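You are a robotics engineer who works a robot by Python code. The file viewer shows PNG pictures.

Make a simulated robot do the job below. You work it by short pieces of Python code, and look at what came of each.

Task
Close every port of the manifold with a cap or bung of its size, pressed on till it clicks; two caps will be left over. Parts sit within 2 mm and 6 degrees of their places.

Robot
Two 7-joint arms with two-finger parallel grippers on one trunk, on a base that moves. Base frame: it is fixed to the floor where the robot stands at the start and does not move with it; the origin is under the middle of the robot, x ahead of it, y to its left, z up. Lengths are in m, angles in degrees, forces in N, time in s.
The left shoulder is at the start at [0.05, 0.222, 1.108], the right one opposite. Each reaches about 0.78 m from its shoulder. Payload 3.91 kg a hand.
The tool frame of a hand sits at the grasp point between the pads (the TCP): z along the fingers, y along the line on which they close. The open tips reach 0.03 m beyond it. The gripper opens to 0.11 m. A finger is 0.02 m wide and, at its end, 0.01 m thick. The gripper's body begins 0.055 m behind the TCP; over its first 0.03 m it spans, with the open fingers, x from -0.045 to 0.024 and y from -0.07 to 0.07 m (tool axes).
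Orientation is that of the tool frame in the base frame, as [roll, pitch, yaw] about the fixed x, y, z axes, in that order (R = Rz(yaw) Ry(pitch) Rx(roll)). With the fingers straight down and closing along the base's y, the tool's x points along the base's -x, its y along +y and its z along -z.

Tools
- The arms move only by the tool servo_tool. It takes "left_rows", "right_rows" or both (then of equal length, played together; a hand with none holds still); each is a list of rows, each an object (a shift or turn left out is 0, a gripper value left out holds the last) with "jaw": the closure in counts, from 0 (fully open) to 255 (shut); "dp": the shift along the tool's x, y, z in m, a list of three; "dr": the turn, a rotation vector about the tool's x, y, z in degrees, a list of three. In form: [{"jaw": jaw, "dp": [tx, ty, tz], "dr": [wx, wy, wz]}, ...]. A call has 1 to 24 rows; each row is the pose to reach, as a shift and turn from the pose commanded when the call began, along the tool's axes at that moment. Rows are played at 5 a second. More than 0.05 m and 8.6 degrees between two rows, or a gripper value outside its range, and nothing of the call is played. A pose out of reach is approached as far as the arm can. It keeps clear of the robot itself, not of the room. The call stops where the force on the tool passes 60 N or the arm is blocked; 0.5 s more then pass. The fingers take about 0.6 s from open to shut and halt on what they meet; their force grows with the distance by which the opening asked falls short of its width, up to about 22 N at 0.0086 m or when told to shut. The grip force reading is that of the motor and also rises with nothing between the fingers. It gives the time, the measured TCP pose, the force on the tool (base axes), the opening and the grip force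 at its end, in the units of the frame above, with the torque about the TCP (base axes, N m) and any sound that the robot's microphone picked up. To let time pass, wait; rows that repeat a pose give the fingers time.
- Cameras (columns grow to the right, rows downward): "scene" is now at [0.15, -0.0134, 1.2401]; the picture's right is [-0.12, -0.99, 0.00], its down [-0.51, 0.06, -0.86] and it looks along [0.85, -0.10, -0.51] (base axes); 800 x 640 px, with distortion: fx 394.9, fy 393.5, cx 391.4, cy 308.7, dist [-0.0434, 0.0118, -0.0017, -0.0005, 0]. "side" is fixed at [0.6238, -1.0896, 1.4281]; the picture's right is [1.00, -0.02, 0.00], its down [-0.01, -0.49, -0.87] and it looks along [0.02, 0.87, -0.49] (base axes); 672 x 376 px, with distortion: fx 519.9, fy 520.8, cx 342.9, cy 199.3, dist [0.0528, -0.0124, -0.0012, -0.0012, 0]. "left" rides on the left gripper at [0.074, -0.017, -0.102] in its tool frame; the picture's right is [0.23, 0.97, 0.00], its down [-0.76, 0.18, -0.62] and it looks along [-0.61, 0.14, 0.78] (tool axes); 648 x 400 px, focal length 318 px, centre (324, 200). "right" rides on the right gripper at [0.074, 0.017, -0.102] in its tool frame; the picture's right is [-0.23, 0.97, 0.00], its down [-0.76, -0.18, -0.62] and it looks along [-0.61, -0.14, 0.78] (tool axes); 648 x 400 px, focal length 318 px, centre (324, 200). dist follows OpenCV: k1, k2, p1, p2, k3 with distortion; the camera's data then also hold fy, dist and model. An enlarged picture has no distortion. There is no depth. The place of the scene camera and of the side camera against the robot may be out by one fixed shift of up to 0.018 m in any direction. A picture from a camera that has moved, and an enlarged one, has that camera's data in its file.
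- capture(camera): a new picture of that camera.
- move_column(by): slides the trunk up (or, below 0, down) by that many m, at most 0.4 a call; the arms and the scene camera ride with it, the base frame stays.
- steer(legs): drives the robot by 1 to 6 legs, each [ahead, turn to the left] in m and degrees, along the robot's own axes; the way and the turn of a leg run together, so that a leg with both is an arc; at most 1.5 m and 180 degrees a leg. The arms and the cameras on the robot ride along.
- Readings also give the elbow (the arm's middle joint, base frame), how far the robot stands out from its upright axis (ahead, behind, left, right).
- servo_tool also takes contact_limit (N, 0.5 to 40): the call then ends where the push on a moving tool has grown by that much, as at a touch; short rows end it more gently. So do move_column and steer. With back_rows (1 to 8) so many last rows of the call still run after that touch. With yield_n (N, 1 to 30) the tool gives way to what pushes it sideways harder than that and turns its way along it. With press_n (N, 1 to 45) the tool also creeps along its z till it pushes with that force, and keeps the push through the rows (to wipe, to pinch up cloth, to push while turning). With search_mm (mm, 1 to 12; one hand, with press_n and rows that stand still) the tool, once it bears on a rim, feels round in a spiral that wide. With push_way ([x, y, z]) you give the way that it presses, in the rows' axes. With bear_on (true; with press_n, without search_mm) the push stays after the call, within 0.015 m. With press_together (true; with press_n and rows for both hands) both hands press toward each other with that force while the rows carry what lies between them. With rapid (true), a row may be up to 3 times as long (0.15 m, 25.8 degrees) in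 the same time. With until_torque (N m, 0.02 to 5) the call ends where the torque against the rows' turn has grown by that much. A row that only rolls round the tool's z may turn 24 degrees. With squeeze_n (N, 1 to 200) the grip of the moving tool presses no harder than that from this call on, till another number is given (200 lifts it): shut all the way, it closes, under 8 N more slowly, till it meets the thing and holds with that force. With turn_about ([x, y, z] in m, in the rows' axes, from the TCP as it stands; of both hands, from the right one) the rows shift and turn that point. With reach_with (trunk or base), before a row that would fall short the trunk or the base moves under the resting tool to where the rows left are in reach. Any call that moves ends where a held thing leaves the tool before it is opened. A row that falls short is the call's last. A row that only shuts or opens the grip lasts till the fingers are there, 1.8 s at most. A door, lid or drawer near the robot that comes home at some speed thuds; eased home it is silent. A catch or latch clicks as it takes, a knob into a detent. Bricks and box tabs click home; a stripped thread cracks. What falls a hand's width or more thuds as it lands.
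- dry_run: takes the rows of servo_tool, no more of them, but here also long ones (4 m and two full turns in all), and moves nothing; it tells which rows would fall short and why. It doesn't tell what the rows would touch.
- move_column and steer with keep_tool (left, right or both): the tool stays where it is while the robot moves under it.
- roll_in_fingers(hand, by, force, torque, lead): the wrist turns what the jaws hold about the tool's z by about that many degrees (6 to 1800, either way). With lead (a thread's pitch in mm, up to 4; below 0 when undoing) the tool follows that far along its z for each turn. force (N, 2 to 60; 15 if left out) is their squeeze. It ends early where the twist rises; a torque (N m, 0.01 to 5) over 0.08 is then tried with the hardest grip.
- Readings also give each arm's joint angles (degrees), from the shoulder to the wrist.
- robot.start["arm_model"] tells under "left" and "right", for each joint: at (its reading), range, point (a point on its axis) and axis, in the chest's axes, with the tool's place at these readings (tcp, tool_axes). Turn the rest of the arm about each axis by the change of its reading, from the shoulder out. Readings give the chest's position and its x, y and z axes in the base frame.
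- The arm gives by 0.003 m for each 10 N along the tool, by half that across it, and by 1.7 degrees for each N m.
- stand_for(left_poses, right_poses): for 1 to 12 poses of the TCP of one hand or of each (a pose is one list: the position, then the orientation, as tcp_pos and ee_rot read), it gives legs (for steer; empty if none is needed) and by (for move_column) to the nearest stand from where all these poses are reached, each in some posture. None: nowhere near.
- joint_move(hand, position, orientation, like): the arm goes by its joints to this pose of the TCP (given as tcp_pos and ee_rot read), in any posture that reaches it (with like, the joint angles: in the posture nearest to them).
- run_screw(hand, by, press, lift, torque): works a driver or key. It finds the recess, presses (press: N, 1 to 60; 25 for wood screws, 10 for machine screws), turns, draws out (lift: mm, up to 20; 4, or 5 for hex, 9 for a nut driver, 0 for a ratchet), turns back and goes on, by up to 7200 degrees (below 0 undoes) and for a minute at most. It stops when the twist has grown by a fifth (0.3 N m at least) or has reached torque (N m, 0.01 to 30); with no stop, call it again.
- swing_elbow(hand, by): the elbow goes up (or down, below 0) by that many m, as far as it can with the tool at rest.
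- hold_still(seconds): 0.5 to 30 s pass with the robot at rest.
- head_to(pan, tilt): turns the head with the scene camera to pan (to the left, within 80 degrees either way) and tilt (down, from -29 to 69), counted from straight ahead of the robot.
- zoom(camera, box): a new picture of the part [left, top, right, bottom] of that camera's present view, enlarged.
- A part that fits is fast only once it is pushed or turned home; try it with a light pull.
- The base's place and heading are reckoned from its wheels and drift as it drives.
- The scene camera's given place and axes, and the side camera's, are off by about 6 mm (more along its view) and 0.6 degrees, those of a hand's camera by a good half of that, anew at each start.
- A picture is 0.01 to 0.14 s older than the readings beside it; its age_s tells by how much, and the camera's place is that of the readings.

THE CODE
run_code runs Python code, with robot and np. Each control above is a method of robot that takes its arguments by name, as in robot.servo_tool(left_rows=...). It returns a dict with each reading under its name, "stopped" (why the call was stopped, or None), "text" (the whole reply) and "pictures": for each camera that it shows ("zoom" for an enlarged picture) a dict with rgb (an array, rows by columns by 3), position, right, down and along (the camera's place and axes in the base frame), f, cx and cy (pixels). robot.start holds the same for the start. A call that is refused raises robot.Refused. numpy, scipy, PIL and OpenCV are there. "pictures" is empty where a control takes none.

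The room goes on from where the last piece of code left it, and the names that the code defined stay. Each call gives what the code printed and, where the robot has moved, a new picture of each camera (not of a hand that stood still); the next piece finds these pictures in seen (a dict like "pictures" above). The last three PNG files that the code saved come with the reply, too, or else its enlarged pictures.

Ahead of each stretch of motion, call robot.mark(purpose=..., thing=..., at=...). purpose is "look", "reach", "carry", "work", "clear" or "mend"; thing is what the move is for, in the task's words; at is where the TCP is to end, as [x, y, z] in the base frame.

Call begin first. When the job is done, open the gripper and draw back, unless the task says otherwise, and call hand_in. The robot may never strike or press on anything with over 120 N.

Request:
begin()

```text
The code runs in /workdir/runs/start0.
clock: 0.0
left_tcp_pos: [0.3897, 0.1041, 1.1628]
left_ee_rot: [180.0, 0.1, -179.9]
left_wrist_force: [-0.5, -0.3, 0.6]
left_torque: [0.01, -0.02, 0.03]
left_gripper_width: 0.1103
left_finger_force: 0.0
left_joint angles: [115.3, 28.2, -75.6, 92.0, -64.7, 113.9, -107.8]
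left_elbow: [0.292, 0.3455, 1.2282]
right_tcp_pos: [0.2971, -0.1677, 1.1728]
right_ee_rot: [179.9, 0.0, 179.9]
right_wrist_force: [0.8, 0.0, 0.4]
right_torque: [-0.01, 0.01, -0.02]
right_gripper_width: 0.1099
right_finger_force: 0.2
right_joint angles: [120.7, 44.4, -71.6, 112.2, -51.0, 115.2, -99.3]
right_elbow: [0.2393, -0.4167, 1.2314]
trunk travel left (down, up): [-0.35, 0.132]
robot x, y, heading: [0.0011, -0.0038, 0.1]
stands out: [0.435, 0.293, 0.413, 0.483]
chest position: [0.0001, -0.0007, 1.1076]
chest axes: [[1.0, 0.0, 0.0], [0.0, 1.0, 0.0], [0.0, 0.0, 1.0]]
head pan, tilt: [-7.0, 30.6]
at 0 s; pictures: scene, right, left, side
```

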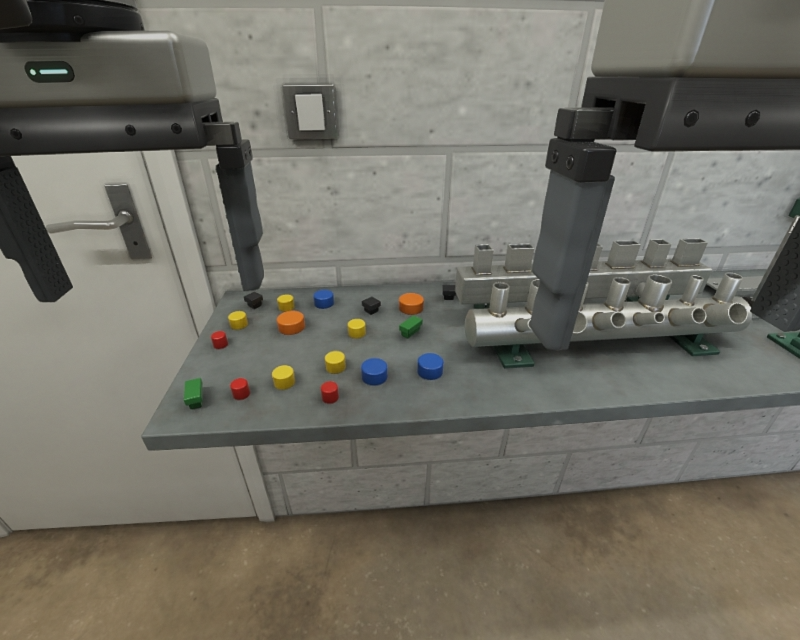

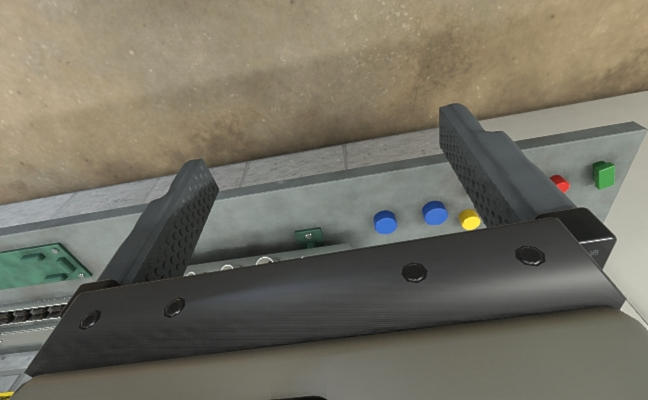

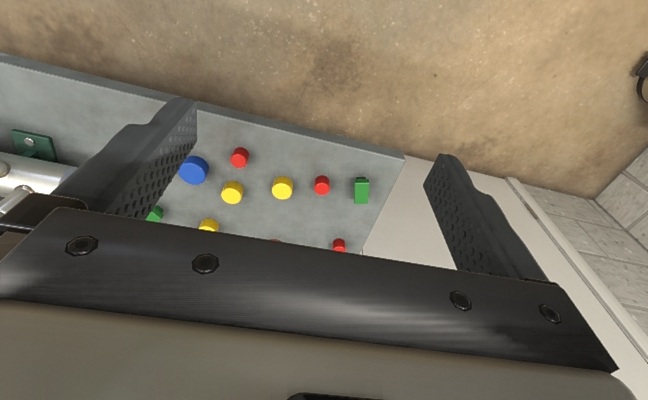

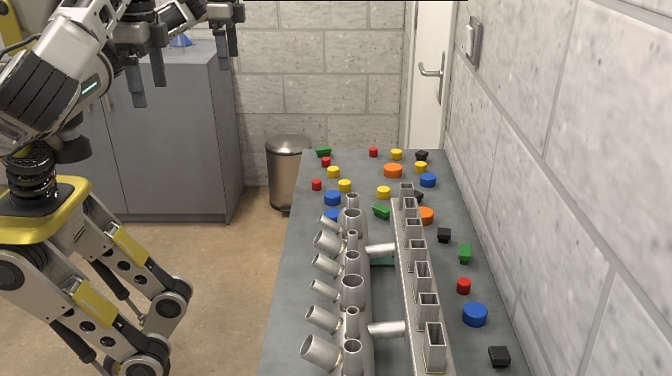

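```python
import numpy as np, cv2, json
from PIL import Image
print(robot.start.keys())
for k,v in robot.start['pictures'].items():
    print(k,{a:b for a,b in v.items() if a!='rgb'})
print(json.dumps(robot.start['arm_model'])[:3000])
def save(p,name):
    Image.fromarray(p['rgb']).save(name)
z1=robot.zoom(camera='scene',box=[430,210,790,400])['pictures']['zoom']; save(z1,'z1.png')
z2=robot.zoom(camera='side',box=[270,130,550,376])['pictures']['zoom']; save(z2,'z2.png')
z3=robot.zoom(camera='scene',box=[160,260,480,430])['pictures']['zoom']; save(z3,'z3.png')
for z in (z1,z2,z3): print({a:b for a,b in z.items() if a!='rgb'}, z['rgb'].shape)
```

```text
dict_keys(['stopped', 'text', 'clock', 'left_tcp_pos', 'left_ee_rot', 'left_wrist_force', 'left_torque', 'left_gripper_width', 'left_finger_force', 'left_joint angles', 'left_elbow', 'right_tcp_pos', 'right_ee_rot', 'right_wrist_force', 'right_torque', 'right_gripper_width', 'right_finger_force', 'right_joint angles', 'right_elbow', 'trunk travel left (down, up)', 'robot x, y, heading', 'stands out', 'chest position', 'chest axes', 'head pan, tilt', 'pictures', 'arm_model'])
scene {'position': array([ 0.15  , -0.0134,  1.2401]), 'right': array([-0.1211, -0.9926,  0.    ]), 'down': array([-0.5051,  0.0616, -0.8609]), 'along': array([ 0.8545, -0.1042, -0.5088]), 'f': 394.9, 'cx': 391.4, 'cy': 308.7, 'fy': 393.5, 'dist': array([-0.0434,  0.0118, -0.0017, -0.0005,  0.    ]), 'model': 'radial', 'age_s': 0.016}
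right {'position': array([ 0.2236, -0.1508,  1.276 ]), 'right': array([2.276e-01, 9.737e-01, 8.000e-04]), 'down': array([ 0.7625, -0.1787,  0.6219]), 'along': array([ 0.6057, -0.1409, -0.7831]), 'f': 318.5, 'cx': 324.0, 'cy': 200.0, 'age_s': 0.032}
left {'position': array([0.3149, 0.0865, 1.2655]), 'right': array([-2.292e-01,  9.734e-01, -9.000e-04]), 'down': array([0.76  , 0.1796, 0.6245]), 'along': array([ 0.6081,  0.1425, -0.781 ]), 'f': 318.5, 'cx': 324.0, 'cy': 200.0, 'age_s': 0.032}
side {'position': array([ 0.6238, -1.0896,  1.4281]), 'right': array([ 0.9998, -0.0178,  0.    ]), 'down': array([-0.0086, -0.4857, -0.8741]), 'along': array([ 0.0155,  0.8739, -0.4858]), 'f': 519.9, 'cx': 342.9, 'cy': 199.3, 'fy': 520.8, 'dist': array([ 0.0528, -0.0124, -0.0012, -0.0012,  0.    ]), 'model': 'radial', 'age_s': 0.109}
{"left": {"at": [115.3, 28.17, -75.64, 91.99, -64.66, 113.94, -107.76], "range": [[-66.0, 170.0], [-23.0, 147.0], [-147.0, 147.0], [2.0, 144.0], [-164.0, 164.0], [-115.0, 115.0], [-172.0, 172.0]], "point": [[0.05, 0.1578, 0.0], [0.05, 0.2222, 0.0], [0.1212, 0.2644, 0.0336], [0.2933, 0.3456, 0.1205], [0.3352, 0.2743, 0.1658], [0.39, 0.1039, 0.2454], [0.39, 0.1039, 0.1904]], "axis": [[0.0, -1.0, 0.0], [-0.4274, 0.0, 0.904], [-0.797, -0.472, -0.3768], [0.5199, -0.2186, -0.8258], [-0.2795, 0.87, -0.4062], [0.952, 0.306, 0.0001], [-0.0003, 0.0004, 1.0]], "slides": [false, false, false, false, false, false, false], "tcp": [0.39, 0.1038, 0.0554], "tool_axes": [[-1.0, -0.0011, -0.0003], [-0.0011, 1.0, -0.0004], [0.0003, -0.0004, -1.0]]}, "right": {"at": [120.69, 44.41, -71.62, 112.25, -51.0, 115.16, -99.31], "range": [[-66.0, 170.0], [-23.0, 147.0], [-147.0, 147.0], [2.0, 144.0], [-164.0, 164.0], [-115.0, 115.0], [-172.0, 172.0]], "point": [[0.05, -0.1578, 0.0], [0.05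, -0.2222, 0.0], [0.1048, -0.2847, 0.0326], [0.241, -0.4169, 0.1207], [0.269, -0.3425, 0.1714], [0.2978, -0.1678, 0.2549], [0.2978, -0.1677, 0.1999]], "axis": [[0.0, -1.0, 0.0], [0.5104, 0.0, -0.8599], [0.6143, -0.6998, 0.3646], [-0.6741, -0.2252, 0.7034], [0.147, 0.8924, 0.4266], [-0.9868, 0.1622, 0.0009], [-0.0006, 0.0018, -1.0]], "slides": [false, false, false, false, false, false, false], "tcp": [0.2977, -0.1674, 0.0649], "tool_axes": [[-1.0, 0.0005, 0.0006], [0.0005, 1.0, 0.0017], [-0.0006, 0.0018, -1.0]]}}
{'position': array([ 0.15  , -0.0134,  1.2401]), 'right': array([-0.1211, -0.9926,  0.    ]), 'down': array([-0.5051,  0.0616, -0.8609]), 'along': array([ 0.8545, -0.1042, -0.5088]), 'f': 842.2, 'cx': -82.5, 'cy': 326.2, 'age_s': 0.016} (640, 800, 3)
{'position': array([ 0.6238, -1.0896,  1.4281]), 'right': array([ 0.9998, -0.0178,  0.    ]), 'down': array([-0.0086, -0.4857, -0.8741]), 'along': array([ 0.0155,  0.8739, -0.4858]), 'f': 802.6, 'cx': 233.3, 'cy': 106.5, 'age_s': 0.109} (378, 672, 3)
{'position': array([ 0.15  , -0.0134,  1.2401]), 'right': array([-0.1211, -0.9926,  0.    ]), 'down': array([-0.5051,  0.0616, -0.8609]), 'along': array([ 0.8545, -0.1042, -0.5088]), 'f': 972.8, 'cx': 579.9, 'cy': 227.5, 'age_s': 0.016} (640, 800, 3)
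at 0 s; pictures: z1.png, z2.png, z3.png
```

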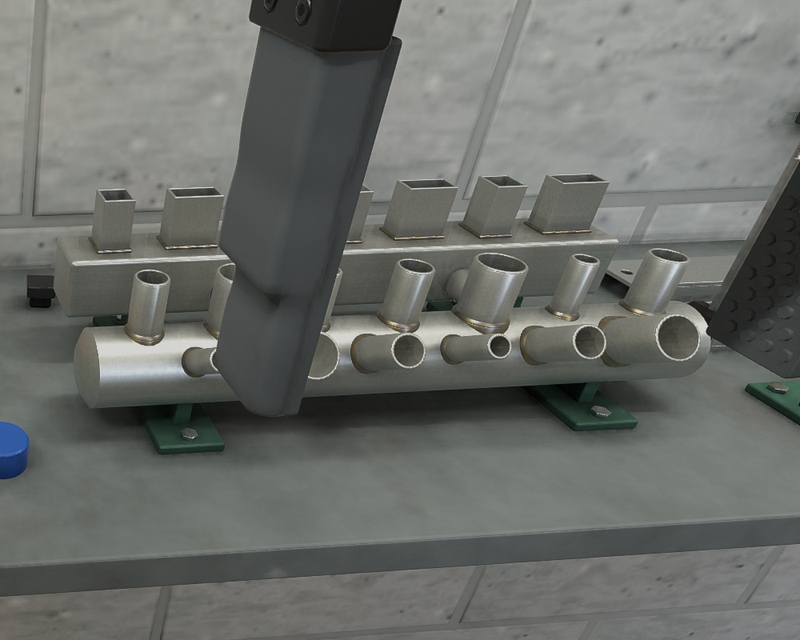

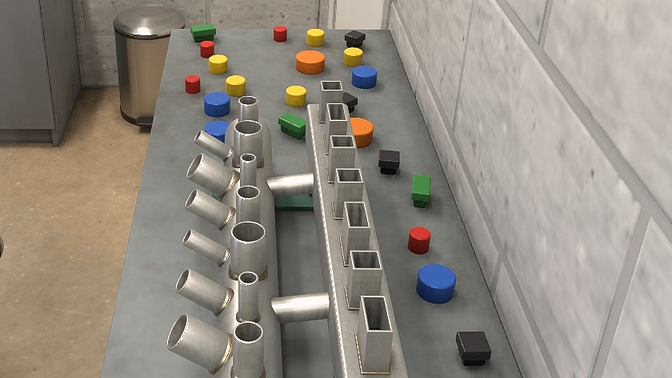

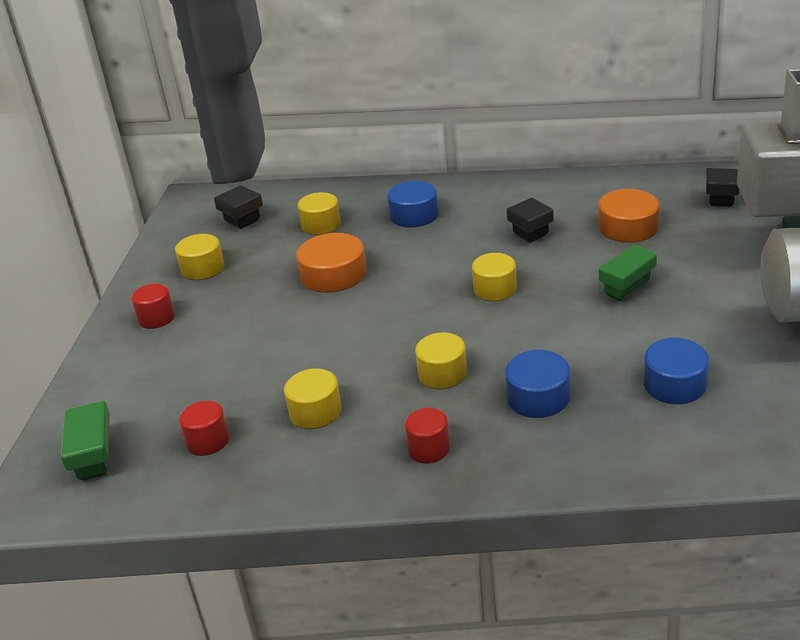

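```python
import pickle, os
def cam(p):
    return dict(C=np.array(p['position']),R=np.array([p['right'],p['down'],p['along']]),f=p['f'],fy=p.get('fy',p['f']),cx=p['cx'],cy=p['cy'],dist=p.get('dist',None))
def ray(p,uv):
    c=cam(p); K=np.array([[c['f'],0,c['cx']],[0,c['fy'],c['cy']],[0,0,1]])
    if c['dist'] is not None:
        xy=cv2.undistortPoints(np.array([[uv]],float),K,np.array(c['dist']))[0,0]
    else: xy=np.array([(uv[0]-c['cx'])/c['f'],(uv[1]-c['cy'])/c['fy']])
    d=c['R'].T@np.array([xy[0],xy[1],1]); return c['C'],d/np.linalg.norm(d)
def tri(obs):
    A=np.zeros((3,3));b=np.zeros(3);rs=[]
    for p,uv in obs:
        o,d=ray(p,uv);M=np.eye(3)-np.outer(d,d);A+=M;b+=M@o;rs.append((o,M))
    X=np.linalg.solve(A,b);return X,[float(np.linalg.norm(M@(X-o))) for o,M in rs]
np.set_printoptions(precision=4,suppress=True,linewidth=160)
pairs={'sq1':((114,193),(331,85)),'sq2':((195,191),(337,111)),'sq5':((428,183),(356,211)),'sq6':((502,180),(365,259)),'sq7':((577,178),(374,313)),
'v1':((152,276),(248,101)),'v4':((416,265),(248,191)),'v5':((502,262),(248,232)),'v6':((586,258),(248,278)),'v7':((668,255),(248,331)),
's3':((408,351),(190,198)),'s4':((499,347),(187,238)),'s5':((589,342),(183,280)),'s6':((678,338),(177,331))}
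for k,(a,b) in pairs.items(): print(k,*tri([(z1,a),(z2,b)]))
pairs2={'g1':((86,430),(203,30)),'r1':((204,414),(207,45)),'y1':((312,382),(218,59)),'r2':((427,420),(193,79)),'y2':((441,346),(235,79)),'b1':((538,365),(217,97)),
'r3':((152,294),(280,30)),'y3':((198,245),(315,33)),'k1':((239,196),(355,34)),'y4':((319,202),(353,51)),'o1':((331,248),(310,56)),'b2':((413,191),(364,71)),'y5':((494,263),(296,90)),'g2':((628,260),(292,120))}
for k,(a,b) in pairs2.items(): print(k,*tri([(z3,a),(z2,b)]))
s1=robot.zoom(camera='side',box=[290,170,458,264])['pictures']['zoom']; save(s1,'s1.png')
s2=robot.zoom(camera='side',box=[290,270,478,376])['pictures']['zoom']; save(s2,'s2.png')
s3=robot.zoom(camera='scene',box=[600,190,800,380])['pictures']['zoom']; save(s3,'s3.png')
```

```text
sq1 [ 0.7558 -0.2455  0.989 ] [0.0020235349897637163, 0.0020235349897635728]
sq2 [ 0.7537 -0.3113  0.9894] [0.0008801941530995613, 0.0008801941530994677]
sq5 [ 0.7446 -0.5038  0.9924] [0.0009347946127621807, 0.0009347946127621218]
sq6 [ 0.7428 -0.5686  0.9919] [5.081570777360372e-05, 5.081570777370325e-05]
sq7 [ 0.7392 -0.6326  0.9923] [0.00031419145457147417, 0.00031419145457126796]
v1 [ 0.6572 -0.2432  0.9661] [0.0012301137758073085, 0.0012301137758072935]
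v4 [ 0.6494 -0.4369  0.9689] [0.0007420628025056797, 0.0007420628025055188]
v5 [ 0.647  -0.5023  0.9688] [0.0010520365444513973, 0.0010520365444513593]
v6 [ 0.6445 -0.5665  0.9698] [0.0014524984407700621, 0.0014524984407701057]
v7 [ 0.6417 -0.6294  0.9705] [0.0022613484252234253, 0.0022613484252231877]
s3 [ 0.5899 -0.4015  0.9357] [0.001040740889225365, 0.0010407408892254564]
s4 [ 0.5886 -0.4675  0.9349] [0.0013773472530346977, 0.0013773472530347758]
s5 [ 0.5861 -0.5311  0.9367] [0.0025361201357946444, 0.002536120135794772]
s6 [ 0.583  -0.5952  0.9374] [0.0030299719652391284, 0.0030299719652390274]
g1 [0.5944 0.2125 0.8607] [0.0018605430430623407, 0.0018605430430624025]
r1 [0.6019 0.1499 0.8599] [0.0013351454948567973, 0.0013351454948570451]
y1 [0.6206 0.0905 0.8622] [0.0014729716382575666, 0.0014729716382576132]
r2 [0.5814 0.022  0.8604] [0.0008054650512885362, 0.0008054650512884419]
y2 [0.6463 0.014  0.8636] [0.0005103958465026531, 0.0005103958465025948]
b1 [ 0.6187 -0.0451  0.8644] [0.0007284733424377338, 0.0007284733424378048]
r3 [0.7299 0.2098 0.861 ] [0.001919251711148634, 0.0019192517111487422]
y3 [0.7894 0.1915 0.8627] [0.0017560084736136029, 0.001756008473613694]
k1 [0.8557 0.1731 0.8676] [0.000858598187912597, 0.0008585981879124326]
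y4 [0.8431 0.1099 0.865 ] [0.0007379256986785302, 0.0007379256986782015]
o1 [0.7706 0.0934 0.8649] [0.001320627069625271, 0.0013206270696251325]
b2 [0.8497 0.0361 0.8657] [0.0014963661971319788, 0.001496366197131911]
y5 [ 0.7376 -0.0237  0.8641] [0.0010548904940037465, 0.0010548904940036862]
g2 [ 0.724  -0.1185  0.8674] [0.0015648632087373532, 0.0015648632087373654]
at 0 s; pictures: s1.png, s2.png, s3.png
```

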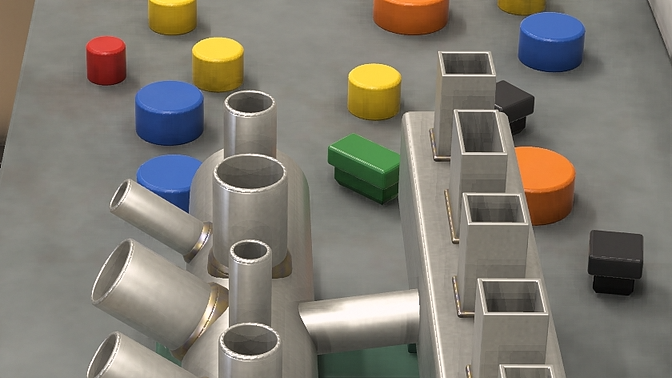

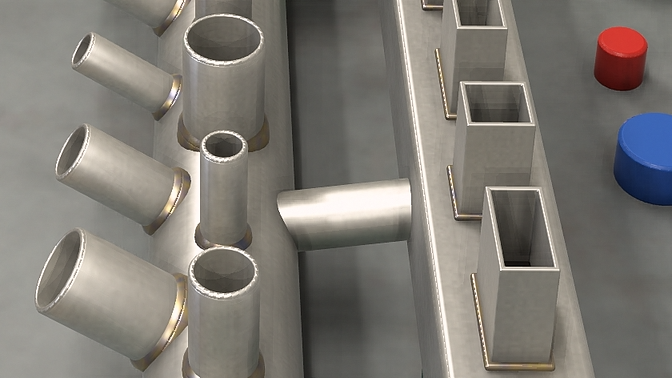

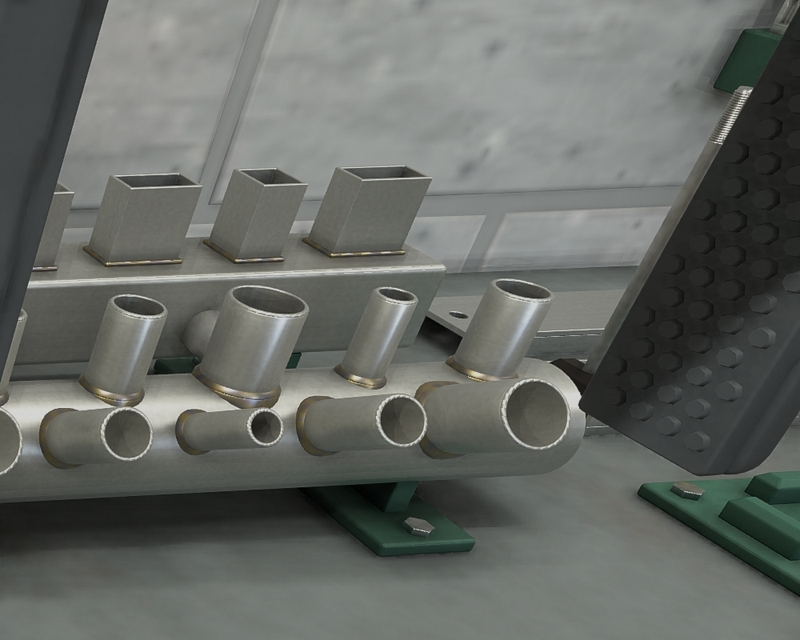

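```python
a=robot.zoom(camera='side',box=[60,0,280,124])['pictures']['zoom']; save(a,'a.png')
b=robot.zoom(camera='side',box=[380,190,672,376])['pictures']['zoom']; save(b,'b.png')
c=robot.zoom(camera='side',box=[0,60,300,376])['pictures']['zoom']; save(c,'c.png')
def onz(p,uv,z):
    o,d=ray(p,uv); return o+d*(z-o[2])/d[2]
for k,uv in {'k3':(389,157),'g3':(422,184),'r4':(419,234),'b4':(436,276),'k4':(474,341),'o2':(357,125),'k2':(348,97)}.items():
    print(k,onz(z2,uv,0.867))
for uv in [(386,30),(440,160),(500,320),(172,30),(103,375)]: print(uv,onz(z2,uv,0.843))
S=robot.start['pictures']['scene']
for uv in [(142,436),(400,418),(799,392),(224,291),(440,283)]: print(uv,onz(S,uv,0.841))
```

```text
k3 [ 0.8406 -0.2182  0.867 ]
g3 [ 0.8695 -0.2799  0.867 ]
r4 [ 0.8443 -0.3776  0.867 ]
b4 [ 0.8466 -0.4478  0.867 ]
k4 [ 0.8606 -0.5395  0.867 ]
o2 [ 0.8117 -0.1359  0.867 ]
k2 [ 0.8108 -0.0545  0.867 ]
(386, 30) [0.924  0.2432 0.843 ]
(440, 160) [ 0.9168 -0.1895  0.843 ]
(500, 320) [ 0.9052 -0.4878  0.843 ]
(172, 30) [0.5365 0.2501 0.843 ]
(103, 375) [ 0.5113 -0.5526  0.843 ]
(142, 436) [0.5348 0.2659 0.841 ]
(400, 418) [ 0.5287 -0.0713  0.841 ]
(799, 392) [ 0.4993 -0.672   0.841 ]
(224, 291) [0.9387 0.2555 0.841 ]
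(440, 283) [ 0.9195 -0.2167  0.841 ]
at 0 s; pictures: a.png, b.png, c.png
```

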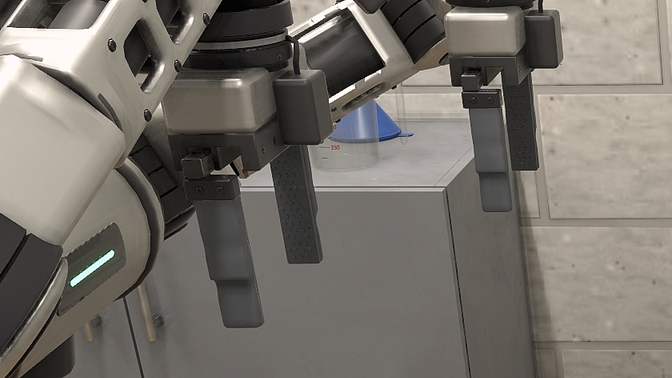

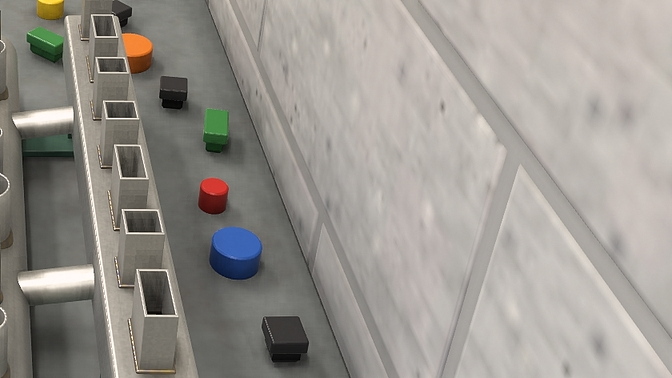

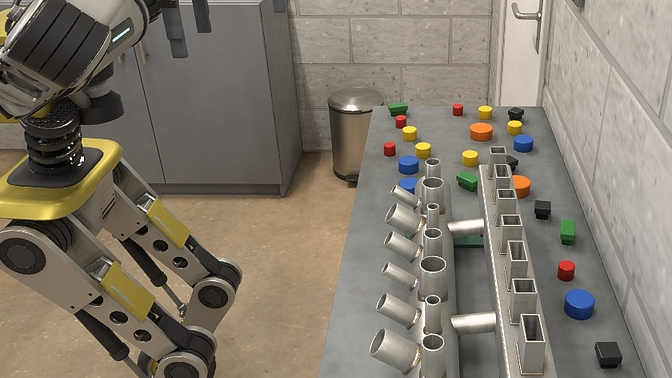

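```python
def proj(p,X):
    c=cam(p); X=np.atleast_2d(X); v=(X-c['C'])@c['R'].T; x=v[:,0]/v[:,2]; y=v[:,1]/v[:,2]
    if c['dist'] is not None:
        k1,k2,p1,p2,k3=c['dist']; r2=x*x+y*y; g=1+k1*r2+k2*r2*r2+k3*r2**3
        x,y=x*g+2*p1*x*y+p2*(r2+2*x*x), y*g+p1*(r2+2*y*y)+2*p2*x*y
    return np.stack([x*c['f']+c['cx'],y*c['fy']+c['cy']],1)
print(proj(a,[[0.3149,0.0865,1.2655],[0.3897,0.1041,1.1628],[0.3897,0.1041+0.055,1.1328],[0.3897,0.1041-0.055,1.1328],[0.2236,-0.1508,1.276],[0.2971,-0.1677-0.06,1.1428],[0.2971,-0.1677+0.06,1.1428]]))
hl=robot.zoom(camera='left',box=[170,120,400,262])['pictures']['zoom']; save(hl,'hl.png')
hr=robot.zoom(camera='right',box=[360,110,640,283])['pictures']['zoom']; save(hr,'hr.png')
a2=robot.zoom(camera='side',box=[170,0,282,63])['pictures']['zoom']; save(a2,'a2.png')
print(proj(a2,[[0.3149,0.0865,1.2655],[0.3897,0.1041,1.1628]]))
```

```text
[[380.5959 -13.527 ]
 [509.3933 131.5619]
 [525.8575 154.9495]
 [500.4852 192.0248]
 [109.2889  29.742 ]
 [242.7853 304.3335]
 [304.4008 242.244 ]]
[[ 93.5955 -26.7712]
 [348.356  260.2139]]
at 0 s; pictures: hl.png, hr.png, a2.png
```

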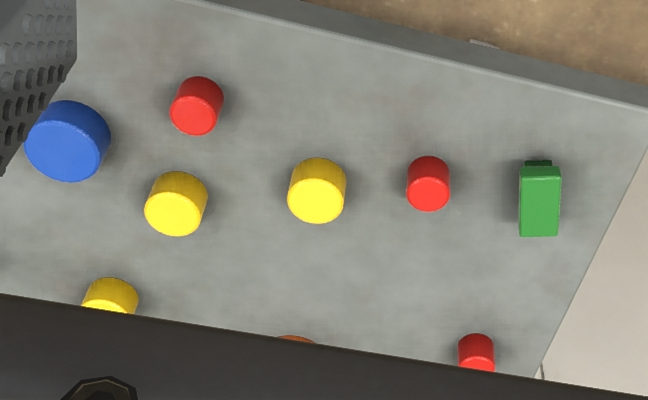

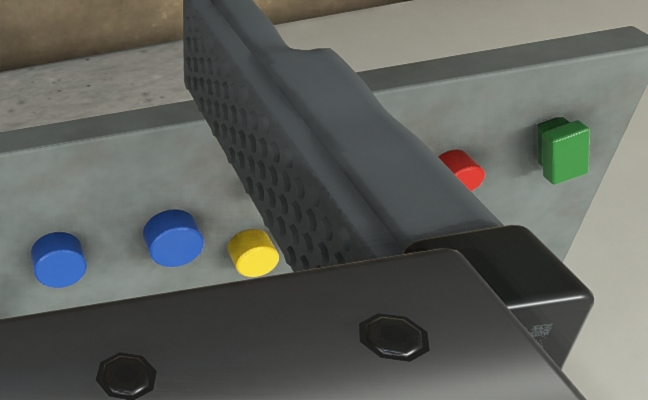

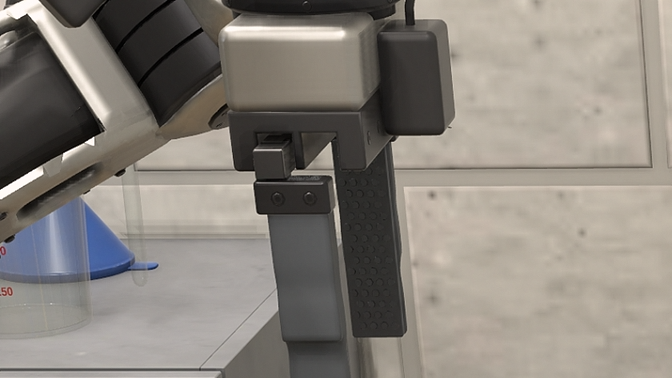

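```python
for k,(u,v,w,x) in {'g1':((540,207),(571,152),(86,430),(203,30)),'b1':((64,149),(173,246),(538,365),(217,97)),'y2':((174,210),(254,260),(441,346),(235,79))}.items():
    A=tri([(hl,u),(hr,v)]);B=tri([(z3,w),(z2,x)]);print(k,A,B[0],A[0]-B[0])
f1=robot.zoom(camera='scene',box=[0,0,300,320])['pictures']['zoom']; save(f1,'f1.png')
f2=robot.zoom(camera='scene',box=[480,0,800,360])['pictures']['zoom']; save(f2,'f2.png')
f3=robot.zoom(camera='side',box=[90,0,202,120])['pictures']['zoom']; save(f3,'f3.png')
```

```text
g1 (array([0.5978, 0.2149, 0.8648]), [0.0021015678349984275, 0.0021015678349984813]) [0.5944 0.2125 0.8607] [0.0034 0.0024 0.004 ]
b1 (array([ 0.6247, -0.0466,  0.8603]), [0.0001665042827043601, 0.00016650428270437268]) [ 0.6187 -0.0451  0.8644] [ 0.006  -0.0015 -0.0041]
y2 (array([0.6536, 0.0135, 0.86  ]), [0.00012303962685215747, 0.0001230396268520324]) [0.6463 0.014  0.8636] [ 0.0073 -0.0005 -0.0036]
at 0 s; pictures: f1.png, f2.png, f3.png
```

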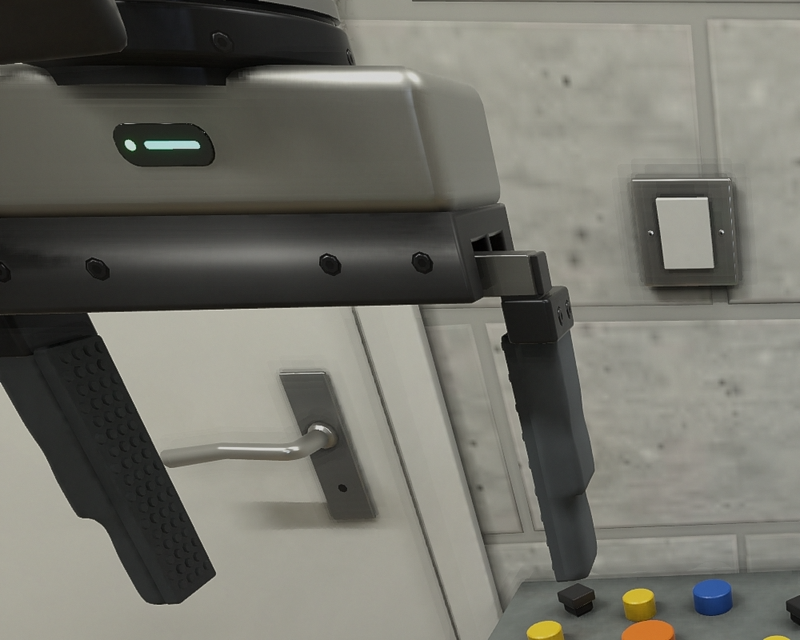

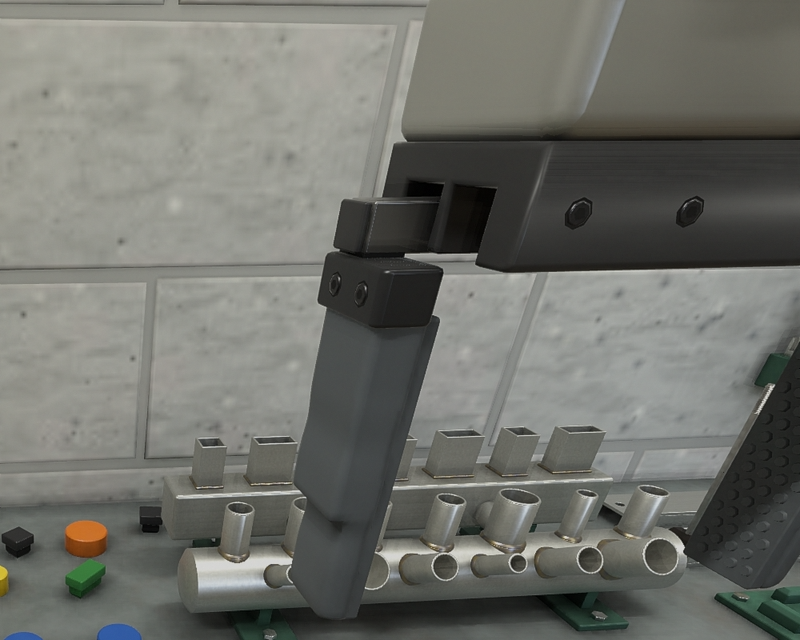

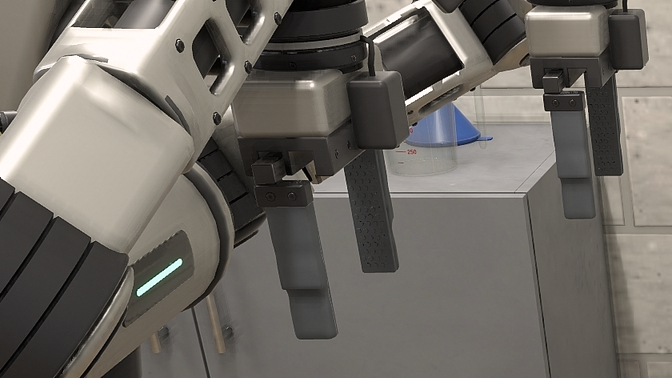

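```python
from scipy.spatial.transform import Rotation as Rot, Slerp
from scipy.optimize import least_squares
AM=robot.start['arm_model']
def fk(hand,q,full=False):
    m=AM[hand];R=np.eye(3);t=np.zeros(3);pts=[]
    for i in range(7):
        ax=np.array(m['axis'][i]);ax/=np.linalg.norm(ax);p=np.array(m['point'][i])
        pts.append(R@p+t)
        Ri=Rot.from_rotvec(ax*np.radians(q[i]-m['at'][i])).as_matrix()
        t=R@(p-Ri@p)+t;R=R@Ri
    P=R@np.array(m['tcp'])+t;Q=R@np.array(m['tool_axes']).T
    return (P,Q,pts) if full else (P,Q)
def RPY(r): return Rot.from_euler('xyz',r,degrees=True).as_matrix()
def toRPY(R): return Rot.from_matrix(R).as_euler('xyz',degrees=True)
def Rz(a): return Rot.from_euler('z',a,degrees=True).as_matrix()
def Ry(a): return Rot.from_euler('y',a,degrees=True).as_matrix()
def Rx(a): return Rot.from_euler('x',a,degrees=True).as_matrix()
DOWN=np.diag([-1.,1,-1])
def pose(r,h): return np.array(r[h+'_tcp_pos'],float),RPY(r[h+'_ee_rot'])
def row(P0,R0,P,R,jaw=None):
    d={'dp':[float(x) for x in R0.T@(P-P0)],'dr':[float(x) for x in Rot.from_matrix(R0.T@R).as_rotvec(degrees=True)]}
    if jaw is not None: d['jaw']=int(round(jaw))
    return d
last=robot.start
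def dry(h,poses,base=(0,0,0),dz=0):
    P0,R0=pose(last,h);Rb=Rz(base[2]);tb=np.array([base[0],base[1],dz])
    rows=[row(P0,R0,Rb.T@(np.array(P)-tb),Rb.T@R) for P,R in poses]
    return robot.dry_run(**{h+'_rows':rows})
SL=Ry(-58)@DOWN
print(SL)
for base in [(0.18,-0.18,-2.4)]:
    print(dry('left',[((0.60,0.15,0.95),DOWN),((0.60,0.15,0.875),DOWN),((0.60,0.15,1.0),DOWN),((0.55,-0.272,0.96),SL),((0.58,-0.272,0.945),SL)],base)['text'])
    print(dry('right',[((0.58,0.02,0.95),DOWN),((0.58,0.02,0.875),DOWN),((0.58,0.02,1.0),DOWN),((0.55,-0.467,0.96),SL),((0.58,-0.467,0.945),SL)],base)['text'])
r=dry('right',[((0.58,0.02,0.95),DOWN)],(0.18,-0.18,0));print({k:v for k,v in r.items() if k!='text'})
```

```text
[[-0.5299  0.      0.848 ]
 [ 0.      1.      0.    ]
 [-0.848   0.     -0.5299]]
every row is in reach
right hand would fall short: row 1, 2, 3, 4, 5 (row 1: the arm would meet the other arm; short by 0.232 m and 1.0 degrees; the last pose is in reach with the trunk moved by 0.05 m; with reach_with the robot looks for a place from which the rows are in reach)
{'stopped': None, 'right hand would fall short': 'row 1 (row 1: the arm would meet the other arm; short by 0.225 m and 0.0 degrees; no clear posture reaches the last pose from here; it does with the base 0.1 m ahead and 0.0 to the left; it does with the tool turned by [30.0, 0.0, 0.0] degrees about the base axes; with reach_with the robot looks for a place from which the rows are in reach)', 'pictures': {}}
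at 0 s; pictures: scene, side
```

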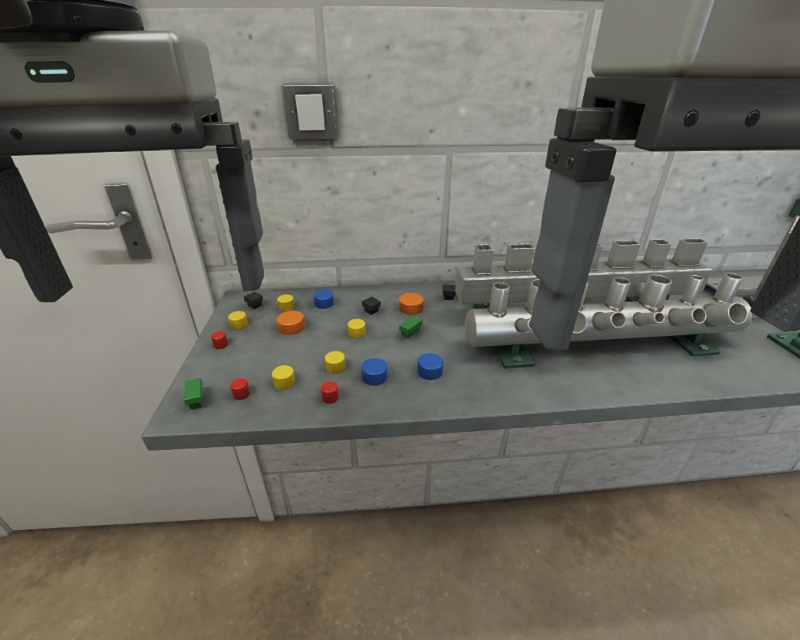

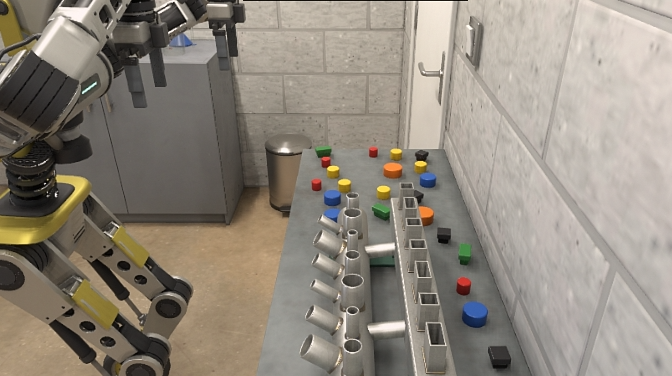

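```python
import time
parts0={'g1':(0.597,0.2125),'r1':(0.606,0.150),'y1':(0.625,0.09),'r2':(0.586,0.022),'y2':(0.651,0.014),'b1':(0.623,-0.046),'b3':(0.62,-0.14),'r3':(0.734,0.21),'y3':(0.793,0.19),'k1':(0.86,0.173),'y4':(0.847,0.11),'b2':(0.854,0.036),'y5':(0.742,-0.024),'g2':(0.728,-0.118),'k2':(0.815,-0.055),'k3':(0.845,-0.218),'g3':(0.873,-0.28),'r4':(0.848,-0.378),'b4':(0.85,-0.448),'k4':(0.865,-0.54)}
ports0={}
for i in range(7):
    ports0['v%d'%(i+1)]=(np.array([0.661-0.0026*i,-0.243-0.0645*i,0.967]),DOWN)
    ports0['q%d'%(i+1)]=(np.array([0.760-0.0026*i,-0.246-0.0645*i,0.99]),DOWN)
for i in range(6): ports0['s%d'%(i+1)]=(np.array([0.599-0.0026*i,-0.272-0.0645*i,0.935]),SL)
def dry2(h,poses,base,dz=0):
    o='left' if h=='right' else 'right'
    P0,R0=pose(last,h);Rb=Rz(base[2]);tb=np.array([base[0],base[1],dz])
    Po,Ro=pose(last,o);park=np.array([0.30,0.42 if o=='left' else -0.42,1.10])
    rows=[row(P0,R0,P0,R0)]+[row(P0,R0,Rb.T@(np.array(P)-tb),Rb.T@R) for P,R in poses]
    r=robot.dry_run(**{h+'_rows':rows,o+'_rows':[row(Po,Ro,park,Ro)]*len(rows)})
    return r['text']
def test(h,pt,po,base,dz=0):
    x,y=parts0[pt];P,R=ports0[po];z=R[:,2]
    ps=[((x,y,0.96),DOWN),((x,y,0.877),DOWN),((x,y,1.04),DOWN),(P-z*0.07,R),(P-z*0.015,R)]
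    return dry2(h,ps,base,dz)
t=time.time()
for base in [(0.2,-0.18,-2.4)]:
    for h,pt,po in [('left','r1','s1'),('left','y1','s3'),('left','b1','s2'),('right','b3','s6'),('right','r2','s4'),('right','y2','s5'),('right','y5','s5')]:
        print(base,h,pt,po,test(h,pt,po,base)[:260])
print(time.time()-t)
```

```text
(0.2, -0.18, -2.4) left r1 s1 right hand would fall short: row 1, 2, 3, 4, 5, 6 (row 1: joint 1, 6 at its end (1 is at the shoulder); short by 0.034 m and 0.0 degrees; another posture of the arm reaches the last pose; with reach_with the robot looks for a place from which the rows are in r
(0.2, -0.18, -2.4) left y1 s3 left hand would fall short: row 5, 6 (row 5: joint 2, 6 at its end (1 is at the shoulder); short by 0.04 m and 4.0 degrees; no clear posture reaches the last pose from here; it does with the tool turned by [-8.0, 0.0, -13.0] degrees about the base axes; with r
(0.2, -0.18, -2.4) left b1 s2 right hand would fall short: row 1, 2, 3, 4, 5, 6 (row 1: joint 1, 6 at its end (1 is at the shoulder); short by 0.034 m and 0.0 degrees; another posture of the arm reaches the last pose; with reach_with the robot looks for a place from which the rows are in r
(0.2, -0.18, -2.4) right b3 s6 left hand would fall short: row 1, 2, 3, 4, 5, 6 (row 1: joint 1, 6 at its end (1 is at the shoulder); short by 0.021 m and 0.0 degrees; another posture of the arm reaches the last pose; with reach_with the robot looks for a place from which the rows are in re
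(0.2, -0.18, -2.4) right r2 s4 left hand would fall short: row 1, 2, 3, 4, 5, 6 (row 1: joint 1, 6 at its end (1 is at the shoulder); short by 0.021 m and 0.0 degrees; another posture of the arm reaches the last pose; with reach_with the robot looks for a place from which the rows are in re
(0.2, -0.18, -2.4) right y2 s5 left hand would fall short: row 1, 2, 3, 4, 5, 6 (row 1: joint 1, 6 at its end (1 is at the shoulder); short by 0.021 m and 0.0 degrees; another posture of the arm reaches the last pose; with reach_with the robot looks for a place from which the rows are in re
(0.2, -0.18, -2.4) right y5 s5 left hand would fall short: row 1, 2, 3, 4, 5, 6 (row 1: joint 1, 6 at its end (1 is at the shoulder); short by 0.021 m and 0.0 degrees; another posture of the arm reaches the last pose; with reach_with the robot looks for a place from which the rows are in re
9.152255535125732
at 0 s; pictures: scene, side
```

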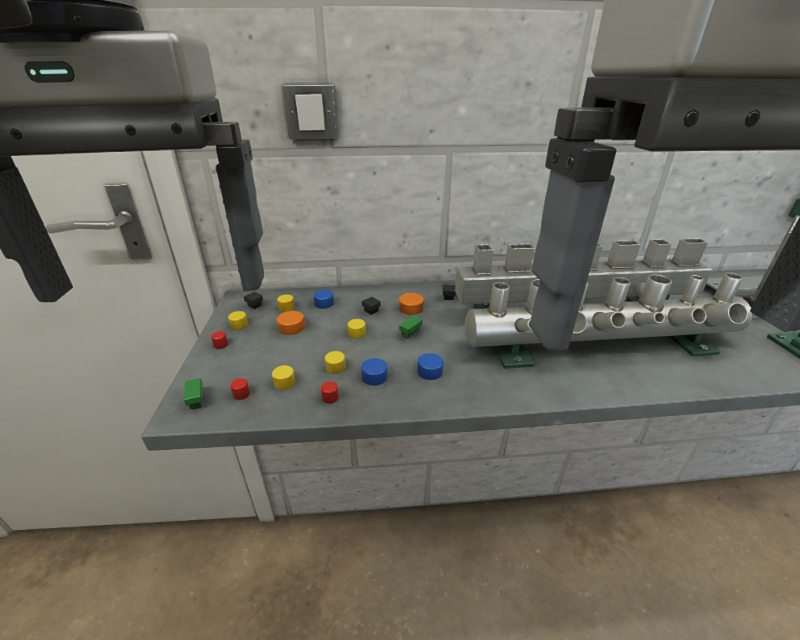

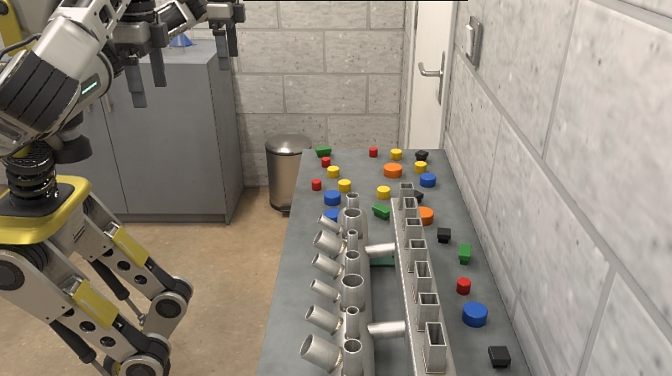

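```python
def fkJ(hand,q):
    m=AM[hand];R=np.eye(3);t=np.zeros(3);pts=[];axs=[]
    for i in range(7):
        ax=AX[hand][i];p=PT[hand][i]
        pts.append(R@p+t);axs.append(R@ax)
        Ri=cv2.Rodrigues(ax*np.radians(q[i]-m['at'][i]))[0]
        t=R@(p-Ri@p)+t;R=R@Ri
    P=R@np.array(m['tcp'])+t;Q=R@np.array(m['tool_axes']).T
    pts=np.array(pts);axs=np.array(axs)
    J=np.vstack([np.cross(axs,P-pts).T,axs.T])
    return P,Q,J,pts
AX={h:[np.array(a)/np.linalg.norm(a) for a in AM[h]['axis']] for h in AM}
PT={h:[np.array(a,float) for a in AM[h]['point']] for h in AM}
RG=np.array(AM['left']['range'])
def ik(h,P,R,q0,it=80):
    q=np.array(q0,float)
    for k in range(it):
        p,Q,J,pts=fkJ(h,q)
        e=np.r_[P-p,0.3*cv2.Rodrigues(R@Q.T)[0].ravel()];J=J.copy();J[3:]*=0.3
        Jp=J.T@np.linalg.inv(J@J.T+1e-4*np.eye(6))
        g=np.exp(-(q-RG[:,0])/10)-np.exp(-(RG[:,1]-q)/10)
        dq=Jp@e+(np.eye(7)-Jp@J)@g*(0.25 if k<it-10 else 0)
        n=np.abs(dq).max(); 
        if n>0.2: dq*=0.2/n
        q=np.clip(q+np.degrees(dq),RG[:,0],RG[:,1])
    p,Q,J,pts=fkJ(h,q)
    err=np.linalg.norm(np.r_[P-p,0.3*cv2.Rodrigues(R@Q.T)[0].ravel()])
    return q,err,np.minimum(q-RG[:,0],RG[:,1]-q),pts
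def chk(h,P,R,base,dz,q0=None):
    Rb=Rz(base[2]);tb=np.array([base[0],base[1],1.1076+dz])
    q,err,mg,pts=ik(h,Rb.T@(np.array(P)-tb),Rb.T@R,q0 if q0 is not None else AM[h]['at'])
    return q,err,mg,pts@Rb.T+tb
def summ(h,P,R,base,dz):
    q,err,mg,pts=chk(h,P,R,base,dz)
    return ('X%d'%(err*1000) if err>0.002 else '%d(j%d)'%(mg.min(),mg.argmin()+1))
for base,dz in [((0.15,-0.2,-2.4),0),((0.2,-0.2,-2.4),0),((0.2,-0.2,-2.4),0.1),((0.25,-0.2,-2.4),0.1),((0.3,-0.2,-2.4),0.1),((0.35,-0.2,-2.4),0.1),((0.3,-0.2,-2.4),0)]:
    print(base,dz)
    for h in ('left','right'):
        print('  ',h,' '.join(k+':'+summ(h,(x,y,0.877),DOWN,base,dz) for k,(x,y) in parts0.items() if (y>-0.3 if h=='left' else y<0.05)))
        print('  ',h,' '.join(k+':'+summ(h,P-R[:,2]*0.05,R,base,dz) for k,(P,R) in sorted(ports0.items()) if (P[1]>-0.52 if h=='left' else True)))
```

```text
(0.15, -0.2, -2.4) 0
   left g1:12(j7) r1:23(j7) y1:31(j7) r2:33(j6) y2:33(j6) b1:34(j6) b3:35(j6) r3:X31 y3:X115 k1:X130 y4:X67 b2:X66 y5:25(j7) g2:32(j6) k2:X22 k3:X83 g3:X129
   left q1:X33 q2:X73 q3:X135 q4:X200 q5:X265 s1:17(j2) s2:8(j2) s3:X9 s4:X132 v1:23(j2) v2:9(j2) v3:X158 v4:X199 v5:X261
   right r2:X168 y2:X188 b1:X53 b3:18(j2) b2:X253 y5:X189 g2:X82 k2:X147 k3:X91 g3:X101 r4:X68 b4:X80 k4:X120
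   right q1:X20 q2:X3 q3:10(j7) q4:6(j7) q5:X8 q6:X82 q7:X134 s1:8(j4) s2:1(j4) s3:X23 s4:X24 s5:1(j4) s6:8(j4) v1:26(j6) v2:26(j6) v3:26(j6) v4:24(j6) v5:21(j7) v6:12(j7) v7:2(j7)
(0.2, -0.2, -2.4) 0
   left g1:15(j7) r1:27(j7) y1:32(j6) r2:24(j4) y2:33(j6) b1:34(j6) b3:35(j6) r3:3(j7) y3:X23 k1:X114 y4:X72 b2:X13 y5:33(j6) g2:33(j6) k2:20(j7) k3:X40 g3:X87
   left q1:10(j2) q2:X74 q3:X139 q4:X201 q5:X265 s1:11(j2) s2:3(j2) s3:X44 s4:X152 v1:28(j2) v2:16(j2) v3:0(j2) v4:X199 v5:X242
   right r2:X109 y2:X178 b1:2(j2) b3:22(j2) b2:X236 y5:X173 g2:2(j2) k2:X158 k3:X48 g3:X57 r4:X24 b4:X40 k4:X82
   right q1:20(j6) q2:22(j6) q3:22(j6) q4:19(j7) q5:12(j7) q6:3(j7) q7:X42 s1:0(j4) s2:X66 s3:X119 s4:X125 s5:X70 s6:1(j4) v1:29(j6) v2:28(j6) v3:27(j6) v4:25(j6) v5:22(j6) v6:18(j7) v7:7(j7)
(0.2, -0.2, -2.4) 0.1
   left g1:16(j7) r1:27(j7) y1:36(j7) r2:30(j4) y2:42(j6) b1:40(j4) b3:40(j6) r3:1(j7) y3:X55 k1:X109 y4:X82 b2:X50 y5:33(j7) g2:40(j6) k2:14(j7) k3:X57 g3:X103
   left q1:15(j2) q2:X63 q3:X132 q4:X199 q5:X263 s1:9(j2) s2:3(j2) s3:X41 s4:X153 v1:29(j2) v2:17(j2) v3:2(j2) v4:X178 v5:X293
   right r2:X139 y2:X235 b1:0(j2) b3:20(j2) b2:X270 y5:X191 g2:X68 k2:X156 k3:X61 g3:X70 r4:X38 b4:X60 k4:X109
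   right q1:25(j2) q2:28(j6) q3:28(j6) q4:23(j7) q5:15(j7) q6:6(j7) q7:X24 s1:9(j4) s2:X6 s3:X99 s4:X186 s5:X163 s6:X4 v1:33(j6) v2:33(j6) v3:32(j6) v4:30(j6) v5:29(j6) v6:20(j7) v7:9(j7)
(0.25, -0.2, -2.4) 0.1
   left g1:19(j7) r1:30(j4) y1:30(j4) r2:20(j4) y2:34(j4) b1:29(j4) b3:36(j4) r3:8(j7) y3:3(j7) k1:X90 y4:3(j7) b2:11(j7) y5:41(j6) g2:40(j6) k2:31(j7) k3:X15 g3:X63
   left q1:24(j2) q2:10(j2) q3:X131 q4:X172 q5:X266 s1:3(j2) s2:X10 s3:X71 s4:X174 v1:32(j2) v2:20(j2) v3:7(j2) v4:X94 v5:X245
   right r2:X96 y2:X138 b1:4(j2) b3:23(j2) b2:X261 y5:X236 g2:10(j2) k2:X123 k3:X20 g3:X27 r4:12(j7) b4:4(j7) k4:X92
   right q1:30(j6) q2:30(j6) q3:30(j6) q4:29(j6) q5:23(j7) q6:14(j7) q7:3(j7) s1:3(j4) s2:X37 s3:X97 s4:X331 s5:X77 s6:4(j4) v1:34(j6) v2:34(j6) v3:32(j6) v4:30(j6) v5:28(j6) v6:24(j7) v7:12(j7)
(0.3, -0.2, -2.4) 0.1
   left g1:21(j7) r1:20(j4) y1:19(j4) r2:10(j4) y2:23(j4) b1:19(j4) b3:26(j4) r3:13(j7) y3:11(j7) k1:2(j7) y4:16(j7) b2:24(j7) y5:41(j6) g2:40(j6) k2:41(j6) k3:21(j2) g3:X24
   left q1:29(j2) q2:16(j2) q3:1(j2) q4:X184 q5:X326 s1:X18 s2:X52 s3:X104 s4:X196 v1:33(j2) v2:21(j2) v3:8(j2) v4:X58 v5:X202
   right r2:X76 y2:X87 b1:6(j2) b3:23(j2) b2:X225 y5:X101 g2:16(j2) k2:X192 k3:19(j2) g3:23(j2) r4:28(j7) b4:20(j7) k4:3(j7)
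   right q1:32(j6) q2:32(j6) q3:31(j6) q4:29(j6) q5:27(j6) q6:19(j7) q7:8(j7) s1:X2 s2:X69 s3:X166 s4:X643 s5:X69 s6:1(j4) v1:33(j4) v2:26(j4) v3:22(j4) v4:20(j4) v5:22(j4) v6:25(j6) v7:14(j7)
(0.35, -0.2, -2.4) 0.1
   left g1:18(j4) r1:11(j4) y1:10(j4) r2:1(j4) y2:13(j4) b1:9(j4) b3:17(j4) r3:17(j7) y3:16(j7) k1:11(j7) y4:24(j7) b2:34(j7) y5:32(j4) g2:35(j4) k2:41(j6) k3:29(j2) g3:10(j2)
   left q1:31(j2) q2:19(j2) q3:6(j2) q4:X100 q5:X249 s1:X81 s2:X113 s3:X156 s4:X218 v1:32(j2) v2:20(j2) v3:8(j2) v4:X48 v5:X181
   right r2:X72 y2:X61 b1:6(j2) b3:22(j2) b2:X300 y5:X23 g2:18(j2) k2:X58 k3:28(j2) g3:34(j2) r4:39(j7) b4:30(j7) k4:14(j7)
   right q1:34(j6) q2:33(j6) q3:31(j6) q4:29(j6) q5:26(j6) q6:23(j7) q7:11(j7) s1:X62 s2:X94 s3:X184 s4:X140 s5:X63 s6:X7 v1:23(j4) v2:15(j4) v3:10(j4) v4:9(j4) v5:11(j4) v6:16(j4) v7:14(j7)
(0.3, -0.2, -2.4) 0
   left g1:17(j7) r1:13(j4) y1:12(j4) r2:2(j4) y2:16(j4) b1:12(j4) b3:19(j4) r3:14(j7) y3:12(j7) k1:6(j7) y4:18(j7) b2:26(j7) y5:33(j6) g2:35(j6) k2:33(j6) k3:25(j2) g3:X45
   left q1:27(j6) q2:14(j2) q3:X19 q4:X214 q5:X234 s1:X14 s2:X66 s3:X138 s4:X224 v1:32(j6) v2:21(j2) v3:8(j2) v4:X64 v5:X207
   right r2:X70 y2:X67 b1:6(j2) b3:24(j2) b2:X252 y5:X58 g2:17(j2) k2:X129 k3:23(j2) g3:28(j2) r4:31(j7) b4:23(j7) k4:7(j7)
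   right q1:27(j6) q2:27(j6) q3:26(j6) q4:23(j6) q5:21(j6) q6:17(j7) q7:6(j7) s1:X81 s2:X200 s3:X397 s4:X300 s5:X197 s6:X81 v1:32(j6) v2:30(j4) v3:25(j4) v4:24(j6) v5:19(j6) v6:14(j6) v7:10(j6)
at 0 s; pictures: none, as the robot has not moved
```

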